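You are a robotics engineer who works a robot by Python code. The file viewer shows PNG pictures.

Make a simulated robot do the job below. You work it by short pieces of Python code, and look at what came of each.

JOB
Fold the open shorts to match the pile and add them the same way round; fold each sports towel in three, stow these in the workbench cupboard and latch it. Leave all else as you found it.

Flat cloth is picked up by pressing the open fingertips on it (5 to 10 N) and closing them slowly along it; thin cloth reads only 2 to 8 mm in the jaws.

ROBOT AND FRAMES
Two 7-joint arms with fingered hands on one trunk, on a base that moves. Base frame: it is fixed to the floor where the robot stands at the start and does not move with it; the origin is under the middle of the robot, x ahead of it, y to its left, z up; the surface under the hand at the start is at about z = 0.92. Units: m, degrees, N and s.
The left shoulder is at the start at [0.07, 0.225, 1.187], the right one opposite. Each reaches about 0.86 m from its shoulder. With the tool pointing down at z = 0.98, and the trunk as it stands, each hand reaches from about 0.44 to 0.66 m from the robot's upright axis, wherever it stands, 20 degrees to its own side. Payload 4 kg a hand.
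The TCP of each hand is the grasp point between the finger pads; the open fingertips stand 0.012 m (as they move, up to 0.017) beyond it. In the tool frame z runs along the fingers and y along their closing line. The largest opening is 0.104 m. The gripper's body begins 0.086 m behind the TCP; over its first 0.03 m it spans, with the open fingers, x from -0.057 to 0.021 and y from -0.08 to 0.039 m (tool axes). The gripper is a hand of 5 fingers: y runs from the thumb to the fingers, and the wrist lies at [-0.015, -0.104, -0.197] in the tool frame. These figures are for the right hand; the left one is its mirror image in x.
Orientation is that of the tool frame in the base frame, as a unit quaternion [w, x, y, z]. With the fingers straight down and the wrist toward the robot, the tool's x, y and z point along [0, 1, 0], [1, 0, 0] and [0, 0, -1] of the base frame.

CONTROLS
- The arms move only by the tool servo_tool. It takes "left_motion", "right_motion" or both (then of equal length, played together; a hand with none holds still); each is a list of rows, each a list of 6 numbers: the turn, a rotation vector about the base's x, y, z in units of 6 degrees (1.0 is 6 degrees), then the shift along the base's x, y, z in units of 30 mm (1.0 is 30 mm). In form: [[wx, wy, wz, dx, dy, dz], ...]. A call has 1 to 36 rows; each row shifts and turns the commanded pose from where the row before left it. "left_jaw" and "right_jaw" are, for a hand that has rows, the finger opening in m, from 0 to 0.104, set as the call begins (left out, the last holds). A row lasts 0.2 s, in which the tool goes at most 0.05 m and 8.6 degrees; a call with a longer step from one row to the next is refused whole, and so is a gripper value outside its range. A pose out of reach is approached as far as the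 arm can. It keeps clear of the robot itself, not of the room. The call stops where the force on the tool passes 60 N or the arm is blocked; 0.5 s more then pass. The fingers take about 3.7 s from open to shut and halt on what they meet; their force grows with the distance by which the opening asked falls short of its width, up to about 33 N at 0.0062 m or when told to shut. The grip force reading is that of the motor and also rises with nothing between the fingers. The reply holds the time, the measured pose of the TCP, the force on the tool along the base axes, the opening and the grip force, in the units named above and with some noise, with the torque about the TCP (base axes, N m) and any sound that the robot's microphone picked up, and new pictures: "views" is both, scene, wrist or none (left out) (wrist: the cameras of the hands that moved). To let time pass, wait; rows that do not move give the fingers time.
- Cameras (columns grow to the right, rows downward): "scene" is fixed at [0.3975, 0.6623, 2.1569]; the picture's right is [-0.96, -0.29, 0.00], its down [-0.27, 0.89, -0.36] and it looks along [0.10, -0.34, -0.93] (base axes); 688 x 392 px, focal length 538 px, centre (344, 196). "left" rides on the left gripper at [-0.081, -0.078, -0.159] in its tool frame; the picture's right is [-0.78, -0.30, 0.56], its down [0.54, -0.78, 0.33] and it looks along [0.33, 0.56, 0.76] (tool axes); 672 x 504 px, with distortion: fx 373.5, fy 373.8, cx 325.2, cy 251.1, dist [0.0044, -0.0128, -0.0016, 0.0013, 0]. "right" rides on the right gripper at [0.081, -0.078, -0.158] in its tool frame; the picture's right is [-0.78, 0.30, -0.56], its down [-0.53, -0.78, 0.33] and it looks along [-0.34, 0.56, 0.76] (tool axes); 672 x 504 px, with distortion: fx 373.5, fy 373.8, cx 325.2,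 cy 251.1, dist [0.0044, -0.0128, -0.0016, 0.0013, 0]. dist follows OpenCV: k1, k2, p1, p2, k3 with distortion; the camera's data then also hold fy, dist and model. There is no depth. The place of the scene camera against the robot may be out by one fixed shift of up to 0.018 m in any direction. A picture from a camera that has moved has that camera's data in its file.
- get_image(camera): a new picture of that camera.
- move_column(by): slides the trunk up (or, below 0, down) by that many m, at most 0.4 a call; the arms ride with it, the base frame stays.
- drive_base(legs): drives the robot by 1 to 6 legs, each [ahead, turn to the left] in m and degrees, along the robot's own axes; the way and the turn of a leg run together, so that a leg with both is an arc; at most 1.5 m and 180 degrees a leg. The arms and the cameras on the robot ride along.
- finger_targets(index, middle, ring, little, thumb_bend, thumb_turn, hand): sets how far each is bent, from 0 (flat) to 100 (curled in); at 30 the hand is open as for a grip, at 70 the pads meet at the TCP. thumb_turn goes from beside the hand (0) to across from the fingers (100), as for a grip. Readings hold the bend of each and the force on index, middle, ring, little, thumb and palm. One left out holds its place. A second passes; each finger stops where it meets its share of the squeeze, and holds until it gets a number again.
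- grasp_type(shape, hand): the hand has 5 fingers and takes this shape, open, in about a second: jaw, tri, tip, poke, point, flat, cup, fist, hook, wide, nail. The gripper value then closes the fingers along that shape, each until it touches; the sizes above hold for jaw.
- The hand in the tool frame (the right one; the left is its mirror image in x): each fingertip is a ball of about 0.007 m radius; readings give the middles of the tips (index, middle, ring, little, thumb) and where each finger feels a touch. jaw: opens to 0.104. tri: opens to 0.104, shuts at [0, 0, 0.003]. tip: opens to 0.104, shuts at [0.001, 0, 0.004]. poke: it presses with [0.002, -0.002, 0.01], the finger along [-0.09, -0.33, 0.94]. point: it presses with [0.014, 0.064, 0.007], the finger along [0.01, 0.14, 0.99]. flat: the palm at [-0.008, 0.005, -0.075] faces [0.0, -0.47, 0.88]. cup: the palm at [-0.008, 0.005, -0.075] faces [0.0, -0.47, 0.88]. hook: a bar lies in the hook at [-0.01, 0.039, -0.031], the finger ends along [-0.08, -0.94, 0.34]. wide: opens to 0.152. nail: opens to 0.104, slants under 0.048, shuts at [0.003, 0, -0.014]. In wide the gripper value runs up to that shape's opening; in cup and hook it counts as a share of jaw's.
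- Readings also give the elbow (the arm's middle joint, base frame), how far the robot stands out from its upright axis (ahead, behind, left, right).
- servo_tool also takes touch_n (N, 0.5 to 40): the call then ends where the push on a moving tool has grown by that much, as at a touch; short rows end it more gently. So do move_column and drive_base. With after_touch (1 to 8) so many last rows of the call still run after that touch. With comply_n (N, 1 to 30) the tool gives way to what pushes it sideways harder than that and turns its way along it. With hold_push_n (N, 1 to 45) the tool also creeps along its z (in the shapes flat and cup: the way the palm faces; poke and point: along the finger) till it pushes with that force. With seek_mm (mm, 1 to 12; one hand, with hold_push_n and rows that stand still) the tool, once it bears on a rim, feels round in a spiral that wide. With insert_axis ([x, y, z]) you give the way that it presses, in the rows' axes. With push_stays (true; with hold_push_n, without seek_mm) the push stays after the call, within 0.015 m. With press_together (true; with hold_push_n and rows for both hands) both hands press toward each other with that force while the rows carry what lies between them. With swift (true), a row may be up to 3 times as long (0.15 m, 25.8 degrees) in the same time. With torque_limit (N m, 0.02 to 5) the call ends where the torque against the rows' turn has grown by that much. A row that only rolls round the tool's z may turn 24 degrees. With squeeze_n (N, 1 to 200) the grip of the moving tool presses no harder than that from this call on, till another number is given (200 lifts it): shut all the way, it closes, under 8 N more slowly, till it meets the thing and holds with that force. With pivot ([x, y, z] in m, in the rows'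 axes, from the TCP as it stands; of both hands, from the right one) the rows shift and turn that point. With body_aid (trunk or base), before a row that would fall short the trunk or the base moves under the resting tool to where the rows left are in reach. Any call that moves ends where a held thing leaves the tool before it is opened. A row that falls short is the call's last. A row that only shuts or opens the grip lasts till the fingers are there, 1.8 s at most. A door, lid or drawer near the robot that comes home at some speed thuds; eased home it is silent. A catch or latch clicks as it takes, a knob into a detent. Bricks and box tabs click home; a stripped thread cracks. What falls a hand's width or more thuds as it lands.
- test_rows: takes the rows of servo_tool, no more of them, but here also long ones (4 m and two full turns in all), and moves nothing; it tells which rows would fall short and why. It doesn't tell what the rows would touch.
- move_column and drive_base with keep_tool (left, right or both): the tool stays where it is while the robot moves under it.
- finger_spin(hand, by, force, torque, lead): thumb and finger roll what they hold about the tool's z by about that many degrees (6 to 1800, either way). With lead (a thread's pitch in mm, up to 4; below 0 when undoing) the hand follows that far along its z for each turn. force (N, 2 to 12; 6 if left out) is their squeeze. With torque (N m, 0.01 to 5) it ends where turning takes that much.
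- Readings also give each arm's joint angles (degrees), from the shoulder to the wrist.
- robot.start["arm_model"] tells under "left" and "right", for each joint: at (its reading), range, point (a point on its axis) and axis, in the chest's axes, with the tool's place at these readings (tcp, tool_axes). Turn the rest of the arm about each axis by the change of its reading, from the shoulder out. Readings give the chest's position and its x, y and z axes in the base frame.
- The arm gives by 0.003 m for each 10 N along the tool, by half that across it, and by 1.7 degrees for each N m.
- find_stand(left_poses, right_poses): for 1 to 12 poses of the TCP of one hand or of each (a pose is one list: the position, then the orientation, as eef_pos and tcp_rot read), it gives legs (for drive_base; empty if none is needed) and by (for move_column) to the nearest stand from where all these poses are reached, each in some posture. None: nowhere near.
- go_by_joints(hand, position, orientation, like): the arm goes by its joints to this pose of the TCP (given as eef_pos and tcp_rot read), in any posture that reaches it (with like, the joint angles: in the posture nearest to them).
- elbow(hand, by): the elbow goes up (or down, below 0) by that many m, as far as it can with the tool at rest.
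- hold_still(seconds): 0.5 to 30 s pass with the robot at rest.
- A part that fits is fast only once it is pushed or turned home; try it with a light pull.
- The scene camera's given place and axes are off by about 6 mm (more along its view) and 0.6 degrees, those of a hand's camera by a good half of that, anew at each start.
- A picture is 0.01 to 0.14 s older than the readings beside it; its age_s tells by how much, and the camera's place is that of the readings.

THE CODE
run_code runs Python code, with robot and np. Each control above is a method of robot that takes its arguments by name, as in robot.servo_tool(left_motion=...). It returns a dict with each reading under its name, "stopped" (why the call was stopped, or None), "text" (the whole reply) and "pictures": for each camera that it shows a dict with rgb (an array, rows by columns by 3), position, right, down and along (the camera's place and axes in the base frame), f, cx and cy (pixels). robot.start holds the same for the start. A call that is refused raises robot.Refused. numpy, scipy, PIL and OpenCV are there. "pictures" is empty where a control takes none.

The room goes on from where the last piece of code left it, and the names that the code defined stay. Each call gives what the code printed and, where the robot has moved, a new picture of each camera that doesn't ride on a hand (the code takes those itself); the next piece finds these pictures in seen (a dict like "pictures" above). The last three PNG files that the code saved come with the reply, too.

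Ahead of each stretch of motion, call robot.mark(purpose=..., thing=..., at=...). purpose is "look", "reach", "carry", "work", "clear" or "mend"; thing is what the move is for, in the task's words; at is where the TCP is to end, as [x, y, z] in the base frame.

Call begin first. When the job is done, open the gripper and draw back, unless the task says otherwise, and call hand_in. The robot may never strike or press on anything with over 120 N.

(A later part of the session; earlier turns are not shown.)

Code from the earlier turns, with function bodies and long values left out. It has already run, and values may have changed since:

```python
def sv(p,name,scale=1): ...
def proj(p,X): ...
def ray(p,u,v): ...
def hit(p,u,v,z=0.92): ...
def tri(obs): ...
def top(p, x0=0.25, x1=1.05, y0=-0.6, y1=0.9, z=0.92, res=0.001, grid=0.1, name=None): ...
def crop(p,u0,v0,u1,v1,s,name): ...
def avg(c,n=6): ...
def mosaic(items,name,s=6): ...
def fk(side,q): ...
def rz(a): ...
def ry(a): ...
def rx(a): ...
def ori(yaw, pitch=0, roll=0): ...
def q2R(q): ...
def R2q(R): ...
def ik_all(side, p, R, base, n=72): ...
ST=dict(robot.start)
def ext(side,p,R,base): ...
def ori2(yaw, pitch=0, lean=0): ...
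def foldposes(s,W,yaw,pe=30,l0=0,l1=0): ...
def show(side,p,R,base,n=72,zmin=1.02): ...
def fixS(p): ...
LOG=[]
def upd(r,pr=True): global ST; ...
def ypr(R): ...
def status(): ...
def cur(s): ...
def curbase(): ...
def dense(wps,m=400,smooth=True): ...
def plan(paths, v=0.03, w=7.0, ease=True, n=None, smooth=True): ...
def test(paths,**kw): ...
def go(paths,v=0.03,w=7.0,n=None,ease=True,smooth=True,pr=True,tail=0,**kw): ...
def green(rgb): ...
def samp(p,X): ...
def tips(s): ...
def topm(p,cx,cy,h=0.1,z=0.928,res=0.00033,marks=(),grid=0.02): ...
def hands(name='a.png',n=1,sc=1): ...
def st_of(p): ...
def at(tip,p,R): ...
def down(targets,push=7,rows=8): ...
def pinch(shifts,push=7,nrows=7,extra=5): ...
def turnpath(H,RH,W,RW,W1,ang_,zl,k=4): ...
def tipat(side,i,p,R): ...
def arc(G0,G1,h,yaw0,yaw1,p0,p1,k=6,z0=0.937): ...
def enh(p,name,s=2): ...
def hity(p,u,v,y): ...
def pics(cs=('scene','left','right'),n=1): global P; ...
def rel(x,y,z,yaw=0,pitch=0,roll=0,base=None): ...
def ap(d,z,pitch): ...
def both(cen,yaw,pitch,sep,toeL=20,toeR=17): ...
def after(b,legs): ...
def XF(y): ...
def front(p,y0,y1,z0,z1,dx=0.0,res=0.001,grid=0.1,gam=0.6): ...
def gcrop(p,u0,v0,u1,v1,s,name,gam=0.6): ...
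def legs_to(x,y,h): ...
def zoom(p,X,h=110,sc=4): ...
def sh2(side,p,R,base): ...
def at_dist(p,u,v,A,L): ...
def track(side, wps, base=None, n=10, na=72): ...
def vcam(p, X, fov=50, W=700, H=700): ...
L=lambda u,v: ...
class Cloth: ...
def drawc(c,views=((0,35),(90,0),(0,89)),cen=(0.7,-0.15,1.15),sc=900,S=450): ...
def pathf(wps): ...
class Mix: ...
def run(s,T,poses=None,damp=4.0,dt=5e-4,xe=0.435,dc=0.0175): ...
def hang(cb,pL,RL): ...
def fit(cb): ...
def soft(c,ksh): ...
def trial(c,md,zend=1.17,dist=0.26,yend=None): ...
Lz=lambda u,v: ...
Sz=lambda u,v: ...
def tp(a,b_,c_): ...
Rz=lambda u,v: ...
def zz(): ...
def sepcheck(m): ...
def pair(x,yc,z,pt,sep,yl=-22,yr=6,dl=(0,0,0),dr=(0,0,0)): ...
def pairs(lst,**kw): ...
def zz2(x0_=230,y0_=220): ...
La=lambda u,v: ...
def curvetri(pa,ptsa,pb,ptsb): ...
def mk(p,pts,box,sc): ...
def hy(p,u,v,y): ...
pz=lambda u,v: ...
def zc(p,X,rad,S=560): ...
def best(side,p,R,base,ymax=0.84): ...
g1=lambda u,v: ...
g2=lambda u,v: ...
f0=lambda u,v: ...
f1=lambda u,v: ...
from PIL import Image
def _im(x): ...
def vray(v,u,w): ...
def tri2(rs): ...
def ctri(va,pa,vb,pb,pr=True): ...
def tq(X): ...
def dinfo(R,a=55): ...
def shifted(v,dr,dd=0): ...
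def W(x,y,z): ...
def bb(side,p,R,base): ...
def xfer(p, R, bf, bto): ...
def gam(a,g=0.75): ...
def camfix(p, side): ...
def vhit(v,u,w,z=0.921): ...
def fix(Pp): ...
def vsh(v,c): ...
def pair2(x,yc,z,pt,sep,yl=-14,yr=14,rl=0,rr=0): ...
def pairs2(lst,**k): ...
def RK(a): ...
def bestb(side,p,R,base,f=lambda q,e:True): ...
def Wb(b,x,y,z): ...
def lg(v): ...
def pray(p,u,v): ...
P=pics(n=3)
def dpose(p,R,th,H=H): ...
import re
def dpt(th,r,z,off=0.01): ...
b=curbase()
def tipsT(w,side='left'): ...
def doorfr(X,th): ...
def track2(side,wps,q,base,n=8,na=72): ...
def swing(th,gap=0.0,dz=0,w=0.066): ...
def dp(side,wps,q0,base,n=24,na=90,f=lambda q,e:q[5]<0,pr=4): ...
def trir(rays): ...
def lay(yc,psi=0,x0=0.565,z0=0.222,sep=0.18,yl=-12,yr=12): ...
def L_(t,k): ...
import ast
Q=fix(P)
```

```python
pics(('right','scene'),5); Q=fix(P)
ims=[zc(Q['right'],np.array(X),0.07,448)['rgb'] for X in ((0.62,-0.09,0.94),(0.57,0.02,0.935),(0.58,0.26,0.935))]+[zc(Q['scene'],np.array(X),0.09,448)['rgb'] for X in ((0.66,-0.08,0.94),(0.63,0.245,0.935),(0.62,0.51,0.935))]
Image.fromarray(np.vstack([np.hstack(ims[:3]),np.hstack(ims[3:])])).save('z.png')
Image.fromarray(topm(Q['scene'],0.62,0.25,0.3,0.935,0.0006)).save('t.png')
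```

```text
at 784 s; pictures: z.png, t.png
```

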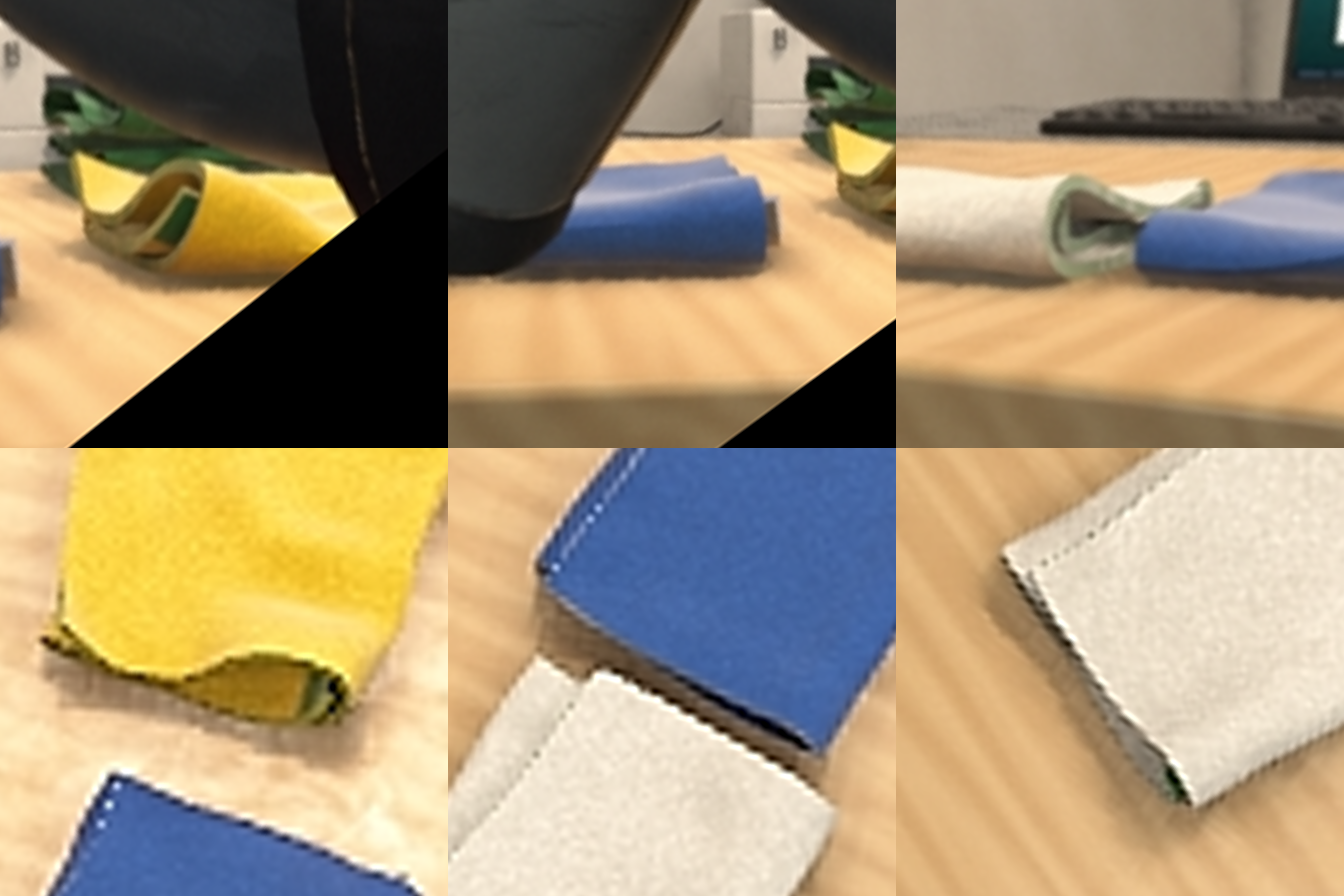

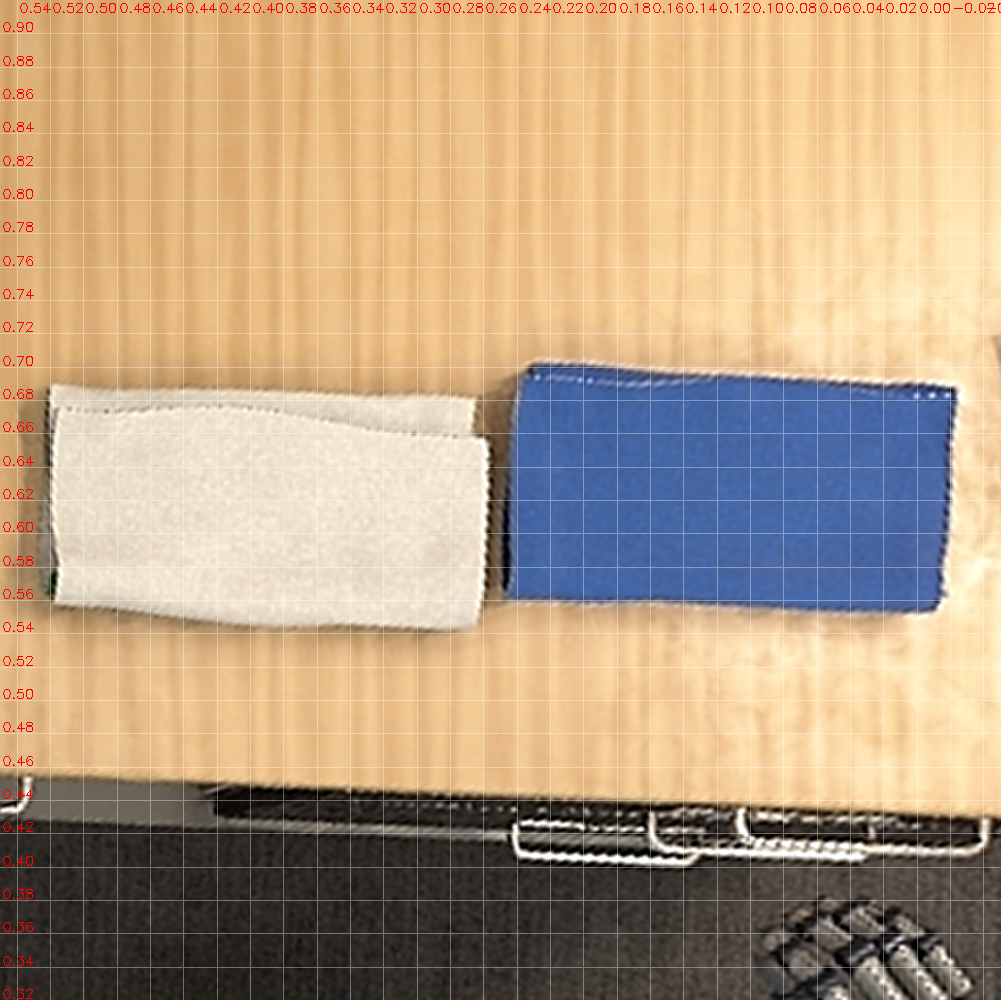

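```python
def xe(y): return 0.433+0.04*y
eb=np.array([np.cos(np.radians(-2.3)),np.sin(np.radians(-2.3)),0]); lb_=np.array([-eb[1],eb[0],0])
def hori(s,pt,toe=12,rl=10,psi=0):
    g=1 if s=='left' else -1
    return ori(-2.3+psi-g*toe,pt,-g*rl)
def bytip(s,X,R,w): return (np.array(X)-R@tipsT(w,s)[1],R)
def bench(d,y,z): return np.array([xe(y),y,z])+eb*d      # d: distance inside the front edge
def pickposes(yl,yr,dl,dr,w=0.07,zt=0.9345):
    o={}
    for s,y,d in (('left',yl,dl),('right',yr,dr)):
        o[s]=dict(hover=bytip(s,bench(d,y,1.0),hori(s,0),w),press=bytip(s,bench(d,y,zt),hori(s,0),w),
          mid=bytip(s,bench(0.05,y,zt),hori(s,0),w),edge=bytip(s,bench(0.01,y,zt),hori(s,20),w),
          pinch=(bench(-0.012,y-(0.01 if s=='left' else -0.01),0.927),hori(s,60,12,0)))
    return o
PY=pickposes(-0.105,-0.290,0.605-xe(-0.105)+0.055,0.597-xe(-0.29)+0.055)
for h in (-18,-24,-30):
  for cz in (1.22,1.288):
    bs=(b[0],b[1],h,cz); s=''
    for sd in ('left','right'):
        s+=' | '
        for k in ('press','mid','edge','pinch'):
            p,R=PY[sd][k]; x=bestb(sd,p,R,bs,lambda q,e:q[5]<0 and e[2]>0.98)
            s+=' %.2f:'%ext(sd,p,R,bs)+('--' if x is None else '%.0f'%x[0])
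    print(h,cz,s)
print({s:{k:v[0].round(3) for k,v in PY[s].items()} for s in PY})
```

```text
-18 1.22  |  0.55:36 0.42:38 0.39:24 0.46:12 |  0.60:44 0.44:44 0.38:30 0.42:16
-18 1.288  |  0.57:34 0.44:37 0.42:30 0.50:27 |  0.62:36 0.46:49 0.41:37 0.47:22
-24 1.22  |  0.53:45 0.40:34 0.37:21 0.44:7 |  0.63:29 0.46:50 0.40:34 0.43:15
-24 1.288  |  0.54:43 0.42:38 0.40:28 0.49:28 |  0.64:-- 0.48:54 0.43:41 0.48:22
-30 1.22  |  0.50:52 0.38:28 0.35:19 0.43:4 |  0.65:-- 0.49:56 0.42:39 0.45:13
-30 1.288  |  0.52:53 0.40:33 0.38:27 0.48:26 |  0.66:-- 0.50:60 0.45:46 0.50:21
{'left': {'hover': array([ 0.617, -0.114,  1.006]), 'press': array([ 0.617, -0.114,  0.94 ]), 'mid': array([ 0.436, -0.106,  0.94 ]), 'edge': array([ 0.396, -0.108,  0.926]), 'pinch': array([ 0.416, -0.115,  0.927])}, 'right': {'hover': array([ 0.609, -0.296,  1.006]), 'press': array([ 0.609, -0.296,  0.94 ]), 'mid': array([ 0.428, -0.289,  0.94 ]), 'edge': array([ 0.389, -0.285,  0.926]), 'pinch': array([ 0.41 , -0.28 ,  0.927])}}
at 784 s; pictures: none, as the robot has not moved
```

```python
def hori(s,pt,toe=14,rl=10,psi=0):
    g=1 if s=='left' else -1
    return ori(-2.3+psi-g*toe,pt,-g*rl)
PY=pickposes(-0.108,-0.292,0.607-xe(-0.108)+0.055,0.597-xe(-0.292)+0.055)
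b=curbase(); bY=(b[0],b[1],-17,b[3])
hv={s:(PY[s]['hover'][0]+[-0.03,0,0.012],PY[s]['hover'][1]) for s in PY}
hn={s:xfer(*hv[s],bY,b) for s in hv}; print({s:hn[s][0].round(3) for s in hn})
paths={'left':[(np.array([0.22,0.68,0.99]),ori(-15,0,5)),(np.array([0.42,0.52,1.02]),ori(10,3,-5)),hn['left']],
       'right':[(np.array([0.43,0.13,1.02]),ori(42,45,3)),(np.array([0.55,0.17,1.03]),ori(48,20,7)),hn['right']]}
m=plan(paths,v=0.04,w=7); print(len(m['left_motion']),robot.test_rows(**m)['text'][:300]); sepcheck(m)
for s in paths: dp(s,[cur(s)]+paths[s],ST[s+'_joint angles'],b)
```

```text
{'left': array([0.584, 0.344, 1.018]), 'right': array([0.696, 0.198, 1.018])}
22 every row is in reach
left fingertips at the last pose, as now bent (base frame): [[0.623, 0.355, 1.015], [0.617, 0.371, 1.013], [0.611, 0.386, 1.014], [0.605, 0.402, 1.024], [0.548, 0.327, 1.016]]
right fingertips at the last pose, as now bent (base frame): [[0.707, 0.221, 1.016], [0.72, 0.21, 1.01
[0.797 0.776 0.747 0.717 0.688 0.658 0.628 0.597 0.566 0.535 0.502 0.469
 0.436 0.403 0.371 0.338 0.306 0.275 0.244 0.215 0.194 0.185]
    ([0.11, 0.76, 0.96], 37, [55, 100, -84, 97, 127, -36, -83], [-0.22, 0.63, 1.31])
    ([0.22, 0.68, 0.99], 38, [-6, 88, -11, 106, 98, -39, -31], [-0.18, 0.65, 1.27])
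    ([0.32, 0.6, 1.01], 34, [23, 57, -19, 110, 62, -67, 2], [-0.09, 0.63, 1.13])
    ([0.42, 0.52, 1.02], 38, [38, 39, -33, 106, 42, -76, 26], [0.02, 0.59, 1.09])
    ([0.51, 0.43, 1.02], 34, [47, 21, -42, 94, 29, -81, 39], [0.12, 0.53, 1.09])
    ([0.58, 0.34, 1.02], 24, [53, 1, -44, 74, 18, -81, 48], [0.19, 0.44, 1.1])
    ([0.39, 0.12, 1.01], 6, [1, 64, -65, 138, -74, -59, 107], [0.25, -0.33, 1.13])
    ([0.43, 0.13, 1.02], 5, [11, 68, -59, 139, -48, -48, 99], [0.28, -0.33, 1.15])
    ([0.49, 0.15, 1.03], 12, [33, 68, -62, 132, -6, -39, 78], [0.32, -0.31, 1.18])
    ([0.55, 0.17, 1.03], 28, [57, 62, -71, 116, 38, -37, 49], [0.37, -0.27, 1.2])
    ([0.62, 0.19, 1.03], 50, [61, 51, -65, 94, 68, -46, 18], [0.4, -0.21, 1.19])
    ([0.7, 0.2, 1.02], 53, [66, 32, -54, 59, 77, -62, -10], [0.43, -0.11, 1.18])
at 784 s; pictures: scene
```

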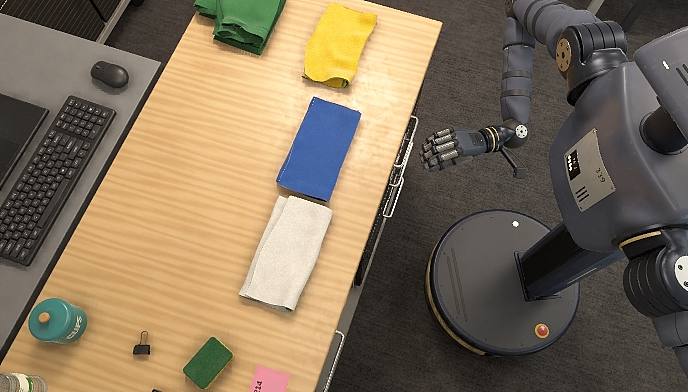

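```python
robot.mark(purpose='reach',thing='yellow sports towel',at=PY['left']['press'][0].round(3).tolist())
r=go(paths,v=0.04,w=7,left_jaw=0.07,right_jaw=0.07)
if not r['stopped']:
    upd(robot.drive_base(legs=[[0,-17-curbase()[2]]]))
hands('a.png',2); Q=fix(P)
print(tips('left'),tips('right'))
Image.fromarray(topm(Q['scene'],0.62,-0.18,0.22,0.932,0.00044)).save('t.png')
```

```text
t 789.1 stopped: None base [-0.0334, 0.1078, 23.7] chest z 1.2881
  left [0.5846, 0.3443, 1.018] z=[ 0.07 -0.16 -0.99] y=[ 0.91  0.42 -0.  ] F [-0.8, 1.4, 1.3] open 0.0686 gf 0.0 ff [0.0, 0.1, 0.1, 0.0, 0.0, 0.0] q [86, 12, -98, 74, 55, -59, 79] elb [0.218, 0.52, 1.262]
  right [0.6968, 0.1964, 1.0181] z=[-0.14  0.11 -0.98] y=[0.61 0.79 0.  ] F [-0.2, -0.4, 3.4] open 0.0693 gf 0.1 ff [0.1, 0.0, 0.0, 0.1, 0.1, 0.1] q [78, 37, -80, 59, 96, -51, -9] elb [0.443, -0.125, 1.231]
t 791.8 stopped: None base [-0.0311, 0.1086, -17.3] chest z 1.2881
  left [0.5877, -0.1187, 1.0184] z=[-0.05 -0.16 -0.99] y=[ 0.96 -0.28 -0.  ] F [0.1, 1.1, 0.3] open 0.0686 gf 0.0 ff [0.0, 0.0, 0.0, 0.0, 0.0, 0.1] q [86, 12, -98, 74, 55, -59, 78] elb [0.426, 0.255, 1.262]
  right [0.5754, -0.3047, 1.0177] z=[-0.03  0.17 -0.98] y=[0.98 0.2  0.  ] F [-0.6, -0.6, 2.8] open 0.0693 gf 0.2 ff [0.0, 0.1, 0.0, 0.1, 0.0, 0.1] q [77, 36, -80, 59, 96, -51, -9] elb [0.173, -0.38, 1.231]
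[[ 0.6262 -0.1369  1.0158]
 [ 0.6301 -0.121   1.0124]
 [ 0.6361 -0.1058  1.0143]
 [ 0.6426 -0.0888  1.0239]
 [ 0.5463 -0.1061  1.0151]] [[ 0.6151 -0.2894  1.0152]
 [ 0.6182 -0.3063  1.0112]
 [ 0.6217 -0.3222  1.013 ]
 [ 0.6268 -0.3397  1.0231]
 [ 0.5333 -0.3121  1.0153]]
at 792 s; pictures: scene, a.png, t.png
```

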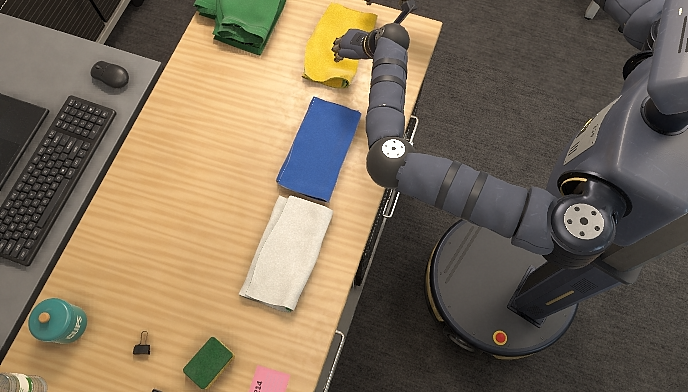

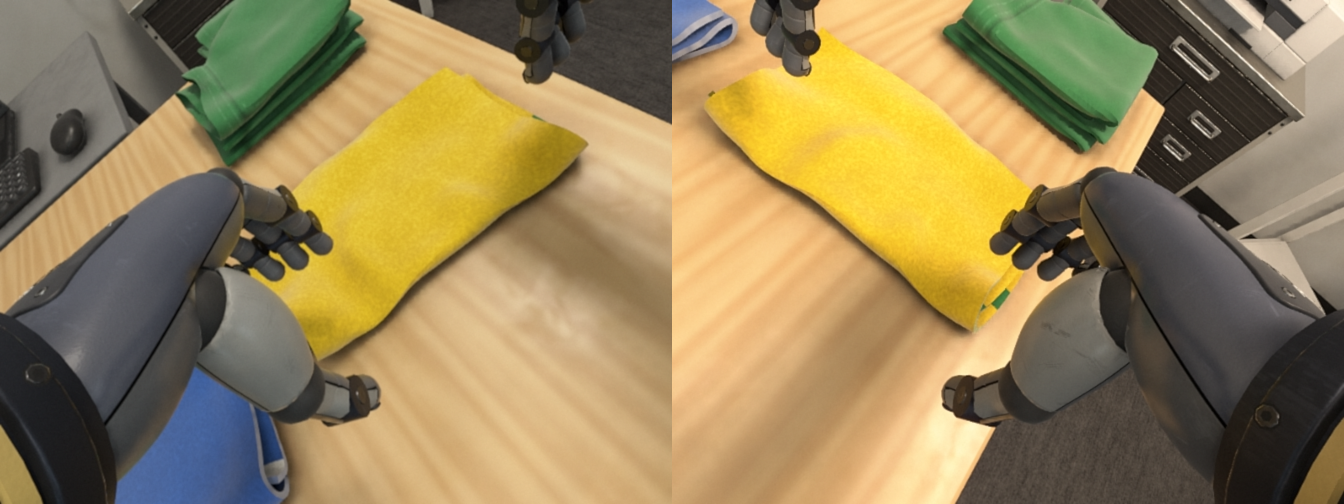

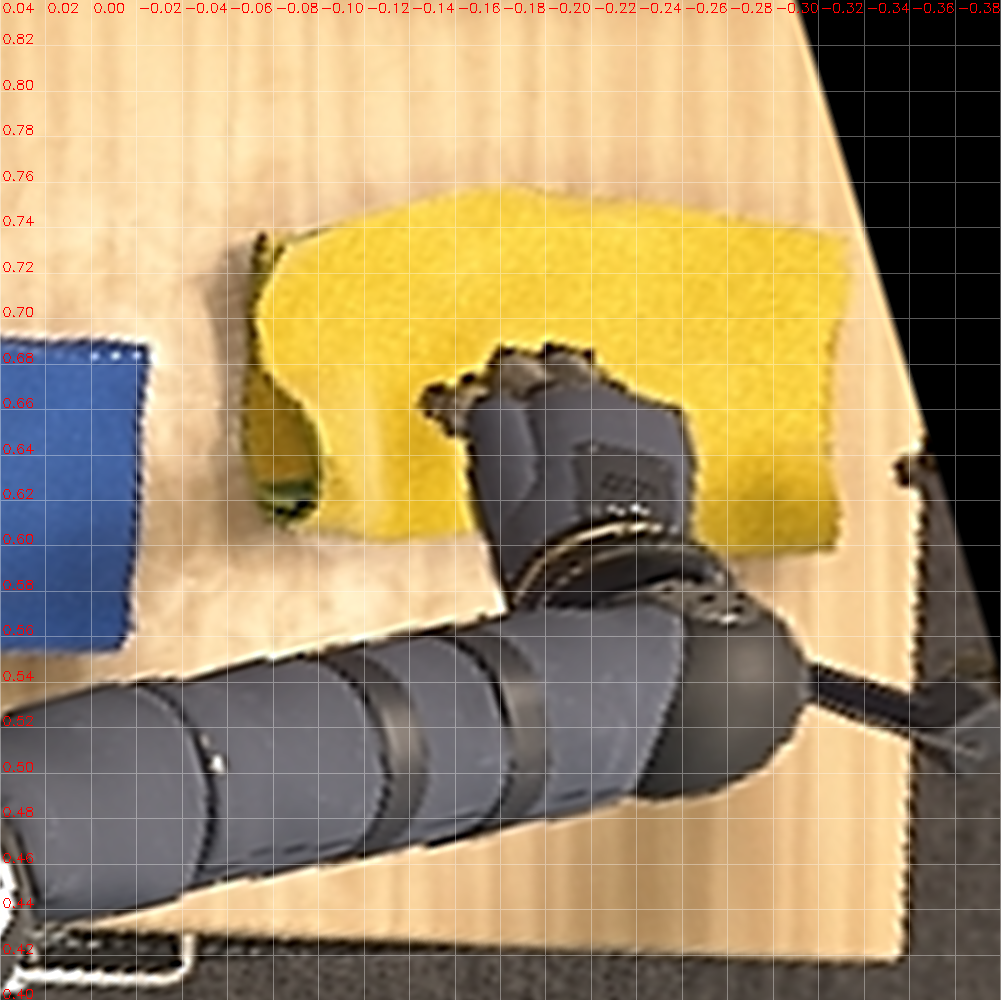

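```python
mk_=np.vstack([PY[s]['press'][0]+tipsT(0.07,s)@PY[s]['press'][1].T for s in PY])
Image.fromarray(np.hstack([topm(Q[c],0.62,-0.2,0.17,0.935,0.0005,marks=mk_) for c in ('left','right')])).save('t.png')
print(mk_.round(3))
```

```text
[[ 0.657 -0.133  0.937]
 [ 0.662 -0.117  0.934]
 [ 0.666 -0.102  0.936]
 [ 0.673 -0.085  0.946]
 [ 0.577 -0.104  0.937]
 [ 0.648 -0.285  0.937]
 [ 0.652 -0.301  0.934]
 [ 0.655 -0.317  0.936]
 [ 0.661 -0.335  0.946]
 [ 0.566 -0.308  0.937]]
at 792 s; pictures: t.png
```

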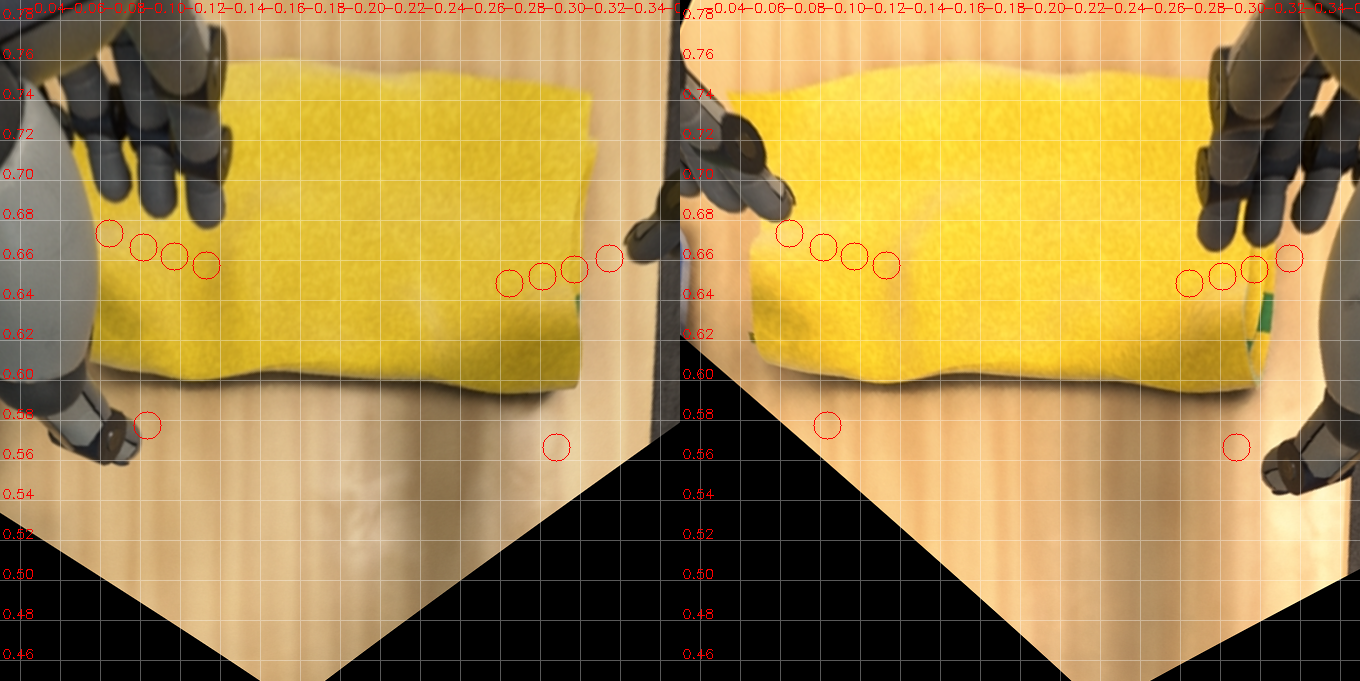

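```python
PY=pickposes(-0.102,-0.272,0.604-xe(-0.102)+0.055,0.596-xe(-0.272)+0.055,zt=0.936)
paths={s:[(PY[s]['press'][0]+[0,0,0.03],PY[s]['press'][1]),PY[s]['press']] for s in PY}
m=plan(paths,v=0.012); t=robot.test_rows(**m)['text']; print(len(m['left_motion']),t[:100])
if 'every row' in t: r=go(paths,v=0.012)
print(tips('left'),tips('right'))
hands('a.png',2); Q=fix(P)
```

```text
10 every row is in reach
left fingertips at the last pose, as now bent (base frame): [[0.654, -0.126, 0
t 794.4 stopped: None base [-0.0311, 0.1086, -17.3] chest z 1.2874
  left [0.6155, -0.1087, 0.9424] z=[-0.05 -0.16 -0.99] y=[ 0.96 -0.28 -0.  ] F [-0.8, 2.5, 4.1] open 0.0686 gf 0.0 ff [0.1, 0.0, 0.0, 0.0, 0.1, 0.1] q [79, 10, -100, 63, 52, -50, 76] elb [0.419, 0.244, 1.22]
  right [0.6083, -0.2793, 0.9432] z=[-0.03  0.17 -0.98] y=[0.98 0.2  0.  ] F [0.3, 0.0, 3.7] open 0.0693 gf 0.0 ff [0.0, 0.0, 0.1, 0.0, 0.1, 0.1] q [71, 25, -78, 43, 96, -46, -18] elb [0.21, -0.33, 1.192]
[[ 0.6541 -0.1268  0.9399]
 [ 0.6579 -0.1109  0.9365]
 [ 0.6634 -0.0942  0.938 ]
 [ 0.6703 -0.0786  0.948 ]
 [ 0.574  -0.0962  0.939 ]] [[ 0.648  -0.264   0.9408]
 [ 0.6511 -0.2809  0.9369]
 [ 0.6546 -0.2968  0.9387]
 [ 0.6597 -0.3144  0.9488]
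 [ 0.5662 -0.2867  0.9406]]
at 794 s; pictures: scene, a.png
```

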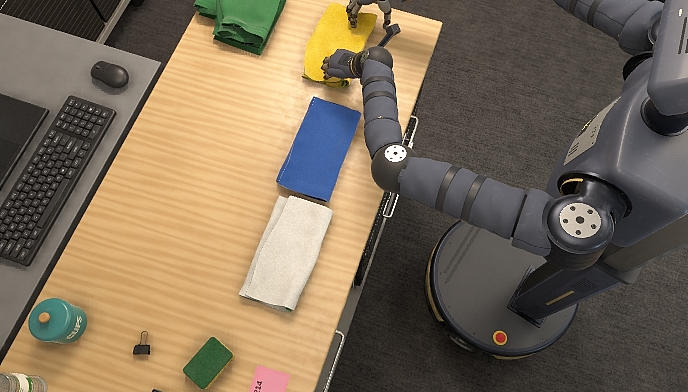

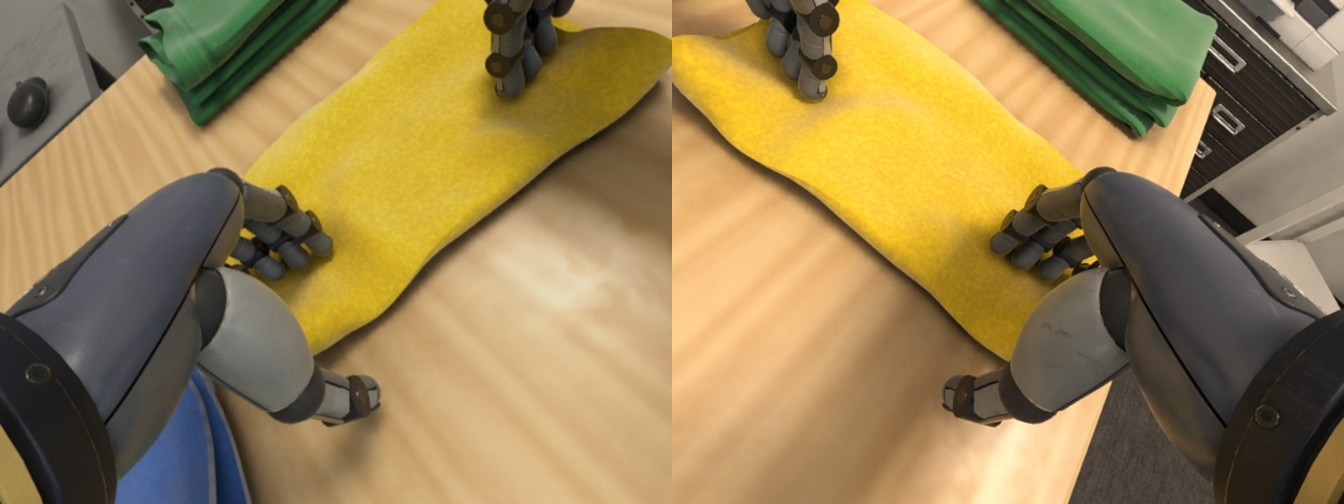

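```python
robot.mark(purpose='work',thing='yellow sports towel',at=PY['left']['edge'][0].round(3).tolist())
r=upd(robot.servo_tool(left_motion=[[0,0,0,0,0,-0.002/0.03]]*2,right_motion=[[0,0,0,0,0,-0.0022/0.03]]*2))
print(tips('left')[:,2],tips('right')[:,2])
```

```text
t 795.3 stopped: None base [-0.0311, 0.1085, -17.3] chest z 1.2875
  left [0.6153, -0.1085, 0.9409] z=[-0.04 -0.16 -0.99] y=[ 0.96 -0.28  0.  ] F [-2.0, 2.5, 6.9] open 0.069 gf 0.1 ff [0.0, 0.1, 0.1, 0.1, 0.0, 0.0] q [78, 10, -100, 63, 51, -49, 76] elb [0.418, 0.244, 1.218]
  right [0.6081, -0.2792, 0.9409] z=[-0.03  0.17 -0.99] y=[0.98 0.2  0.01] F [0.3, -0.5, 7.2] open 0.0693 gf 0.1 ff [0.1, 0.0, 0.0, 0.1, 0.0, 0.0] q [71, 25, -78, 43, 96, -46, -18] elb [0.21, -0.329, 1.19]
[0.9386 0.9351 0.9366 0.9467 0.9373] [0.9387 0.9347 0.9366 0.9467 0.9382]
at 795 s; pictures: scene
```

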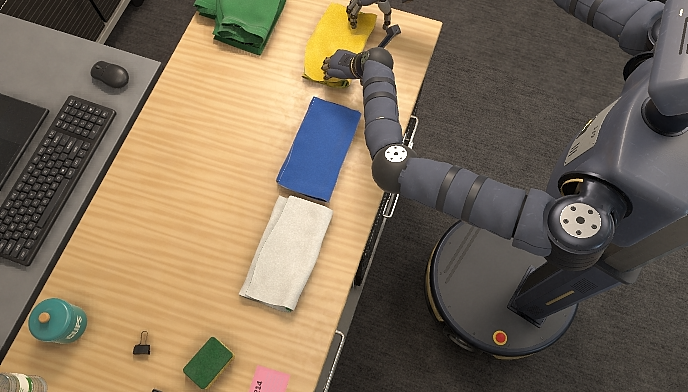

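```python
Qa=Q
d=(-eb*0.008/0.03).tolist()
r=upd(robot.servo_tool(left_motion=[[0,0,0]+d]*5,right_motion=[[0,0,0]+d]*5))
print(tips('left')[1],tips('right')[1])
hands('a.png',2); Q=fix(P)
Image.fromarray(np.vstack([np.hstack([topm(q[c],0.64,-0.2,0.16,0.935,0.0005) for c in ('left','right')]) for q in (Qa,Q)])).save('t.png')
```

```text
t 796.8 stopped: None base [-0.0311, 0.1086, -17.3] chest z 1.2891
  left [0.5771, -0.1068, 0.9408] z=[-0.04 -0.17 -0.99] y=[ 0.96 -0.28  0.01] F [2.3, 0.7, 4.9] open 0.0693 gf 0.1 ff [0.0, 0.1, 0.0, 0.1, 0.0, 0.0] q [78, 13, -100, 74, 45, -54, 84] elb [0.42, 0.26, 1.217]
  right [0.5693, -0.2772, 0.941] z=[-0.02  0.17 -0.99] y=[0.98 0.2  0.01] F [0.9, -0.3, 5.8] open 0.0696 gf 0.1 ff [0.0, 0.2, 0.0, 0.0, 0.0, 0.0] q [70, 35, -82, 60, 92, -42, -8] elb [0.171, -0.369, 1.195]
[ 0.6211 -0.1093  0.9358] [ 0.6121 -0.2788  0.935 ]
at 797 s; pictures: scene, a.png, t.png
```

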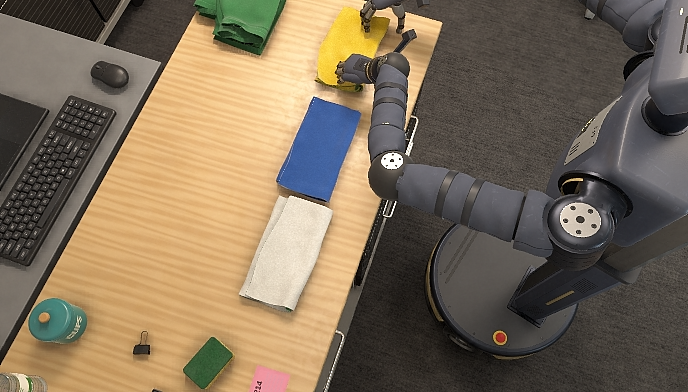

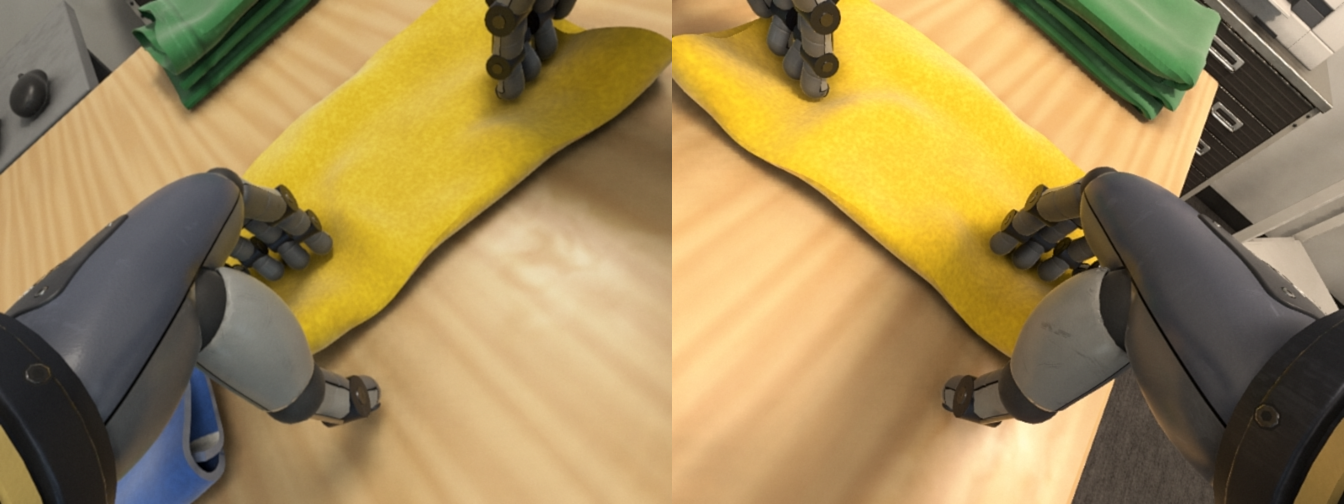

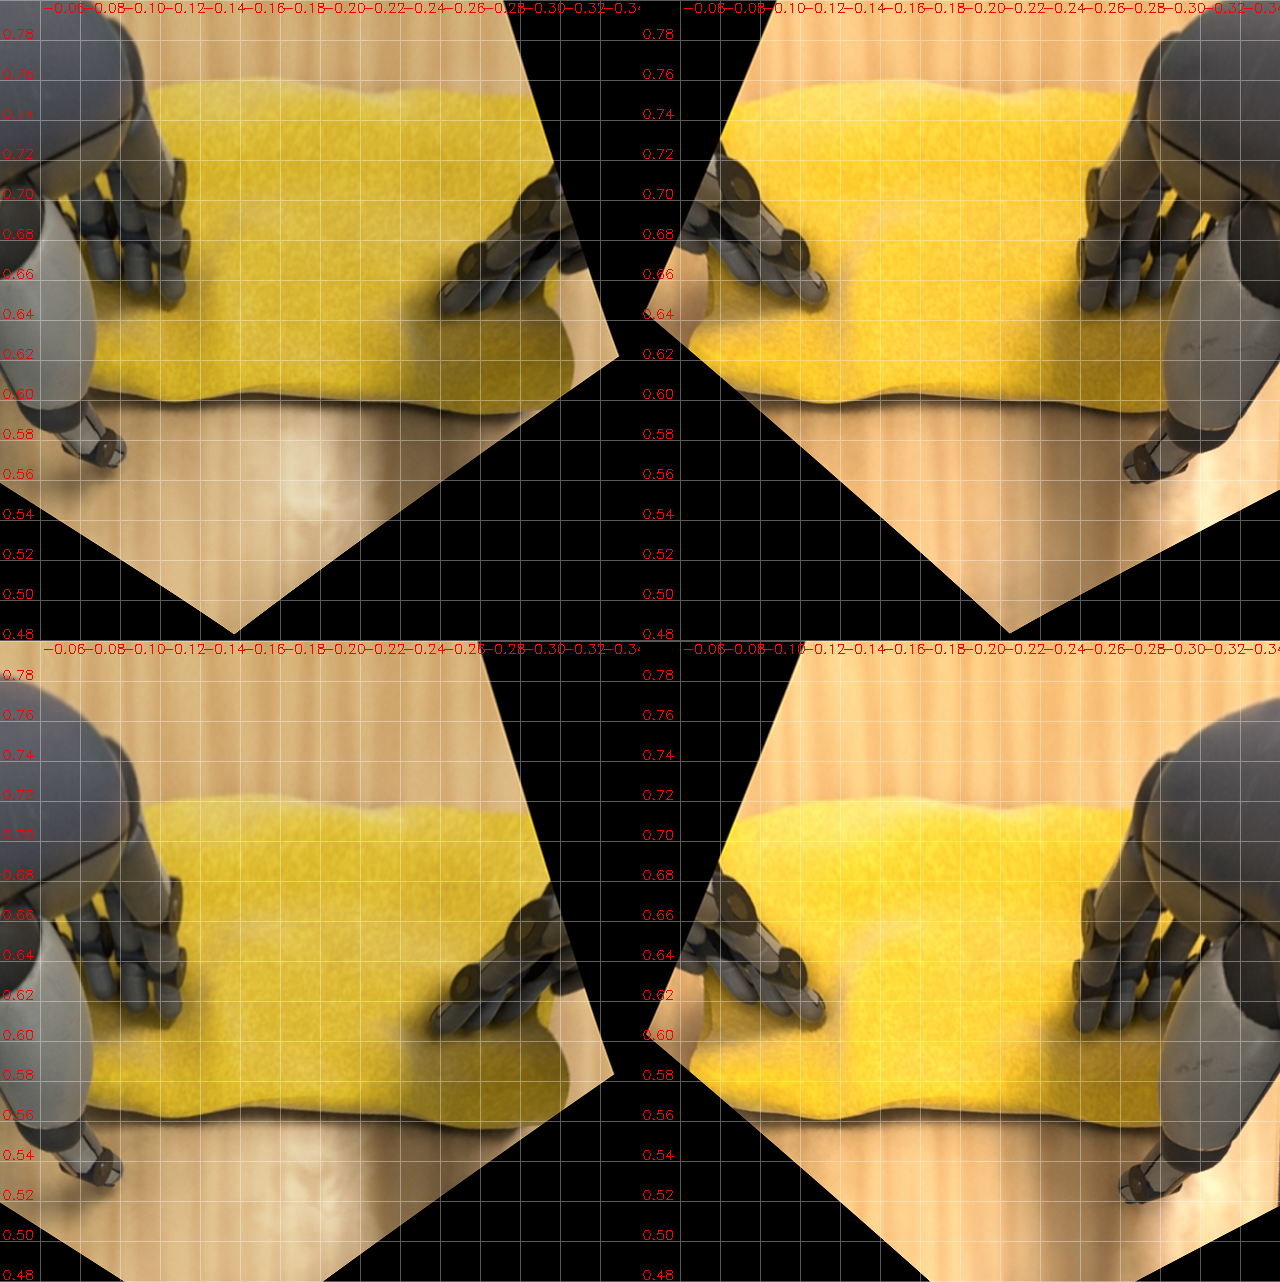

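```python
def tipnow(s): return tips(s)[1]
def dof(X): return (X[0]-xe(X[1]))*eb[0]
def dragpath(zt=0.9345,dend=0.010,shift=0.0):
    o={}
    for s in ('left','right'):
        X=tipnow(s); d0=dof(X); y=X[1]+0.04*d0+shift
        o[s]=[bytip(s,bench(0.05,y,zt),hori(s,0),0.07),bytip(s,bench(0.028,y,zt),hori(s,12),0.07),bytip(s,bench(dend,y,zt),hori(s,26,14,8),0.07)]
    return o
paths=dragpath()
pin={'left':(bench(-0.012,-0.104,0.930),hori('left',60,14,0)),'right':(bench(-0.012,-0.270,0.930),hori('right',60,14,0))}
full={s:paths[s]+[pin[s],(pin[s][0]+[0,0,0.12],pin[s][1])] for s in paths}
m=plan(full,v=0.02); t=robot.test_rows(**m)['text']; print(len(m['left_motion']),t[:300])
for s in full: dp(s,[cur(s)]+full[s],ST[s+'_joint angles'],curbase(),f=lambda q,e:q[5]<0 and e[2]>0.98)
if 'every row' in t:
    r=go(paths,v=0.014,w=5)
    print(tips('left'),tips('right'))
    hands('a.png',2); Q=fix(P)
```

```text
24 every row is in reach
left fingertips at the last pose, as now bent (base frame): [[0.438, -0.116, 1.081], [0.443, -0.1, 1.082], [0.445, -0.082, 1.084], [0.439, -0.065, 1.091], [0.397, -0.098, 1.008]]
right fingertips at the last pose, as now bent (base frame): [[0.432, -0.258, 1.081], [0.436, -0.27
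    ([0.45, -0.1, 0.94], 37, [63, 15, -87, 99, 27, -78, 92], [0.4, 0.28, 1.14])
    ([0.42, -0.1, 0.94], 30, [55, 14, -86, 105, 11, -85, 94], [0.37, 0.28, 1.1])
    ([0.4, -0.1, 0.93], 25, [48, 12, -89, 106, -8, -90, 96], [0.35, 0.28, 1.07])
    ([0.4, -0.1, 0.92], 24, [38, 9, -92, 100, -36, -91, 96], [0.31, 0.27, 1.03])
    ([0.42, -0.1, 0.94], 24, [34, 7, -95, 88, -63, -91, 100], [0.28, 0.27, 1.01])
    ([0.42, -0.1, 1.05], 26, [33, 8, -83, 106, -62, -89, 79], [0.28, 0.27, 1.01])
    ([0.44, -0.27, 0.94], 49, [46, 53, -57, 95, 71, -50, 7], [0.05, -0.42, 1.15])
    ([0.41, -0.27, 0.94], 41, [21, 49, -29, 103, 62, -51, 1], [-0.01, -0.39, 1.09])
    ([0.4, -0.27, 0.93], 36, [3, 39, -9, 108, 59, -47, -12], [-0.06, -0.33, 1.03])
    ([0.4, -0.27, 0.92], 38, [-9, 26, 3, 106, 75, -35, -45], [-0.1, -0.26, 0.99])
    ([0.41, -0.27, 0.94], 32, [-10, 22, 2, 96, 132, -30, -110], [-0.1, -0.23, 0.98])
    ([0.41, -0.27, 1.05], 22, [-9, 43, -6, 114, 142, -9, -101], [-0.12, -0.33, 1.05])
t 800.9 stopped: None base [-0.0311, 0.1086, -17.3] chest z 1.288
  left [0.3962, -0.1035, 0.9217] z=[ 0.38 -0.25 -0.89] y=[ 0.88 -0.19  0.43] F [2.8, 0.8, 4.1] open 0.07 gf 0.2 ff [0.0, 0.0, 0.0, 0.0, 0.0, 0.0] q [68, 5, -115, 105, 1, -95, 124] elb [0.393, 0.222, 1.158]
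  right [0.3902, -0.2671, 0.9217] z=[ 0.4   0.21 -0.89] y=[0.89 0.13 0.43] F [1.2, -0.3, 6.0] open 0.07 gf 0.1 ff [0.0, 0.0, 0.0, 0.0, 0.0, 0.0] q [26, 67, -57, 108, 23, -9, 48] elb [-0.052, -0.432, 1.163]
[[ 0.433  -0.1181  0.9377]
 [ 0.4383 -0.1023  0.9355]
 [ 0.4412 -0.085   0.937 ]
 [ 0.4419 -0.0681  0.9461]
 [ 0.3596 -0.0952  0.8998]] [[ 0.4289 -0.2548  0.9365]
 [ 0.4326 -0.2707  0.9348]
 [ 0.4346 -0.2889  0.9366]
 [ 0.4328 -0.3055  0.9463]
 [ 0.353  -0.2717  0.9011]]
at 801 s; pictures: scene, a.png
```

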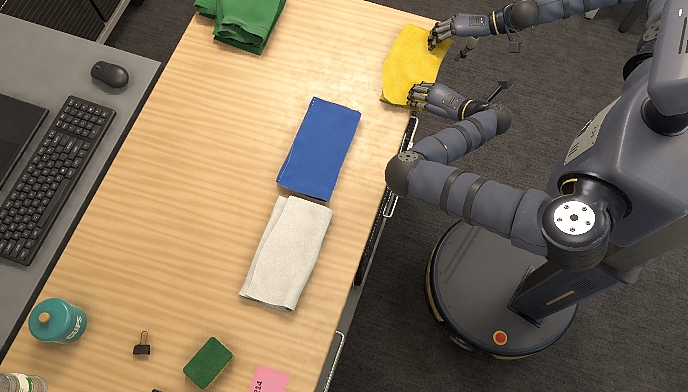

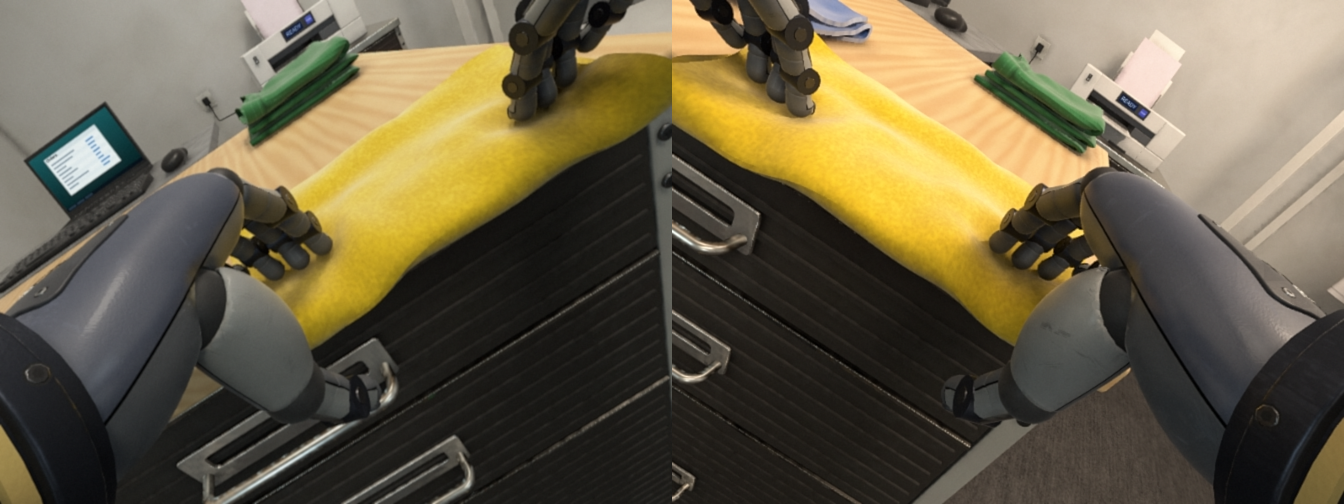

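```python
print(trir([pray(Q['left'],406,272),pray(Q['right'],112,181)]), trir([pray(Q['left'],385,305),pray(Q['right'],75,168)]))
Image.fromarray(np.hstack([topm(Q[c],0.46,-0.19,0.16,0.93,0.00072) for c in ('left','right','scene')])).save('t.png')
for s in ('left','right'): print(s,Q[s]['position'].round(3))
```

```text
(array([ 0.394, -0.145,  0.916]), [0.0006, 0.0006]) (array([ 0.391, -0.127,  0.91 ]), [0.001, 0.001])
left [ 0.241 -0.122  1.039]
right [ 0.237 -0.237  1.037]
at 801 s; pictures: t.png
```

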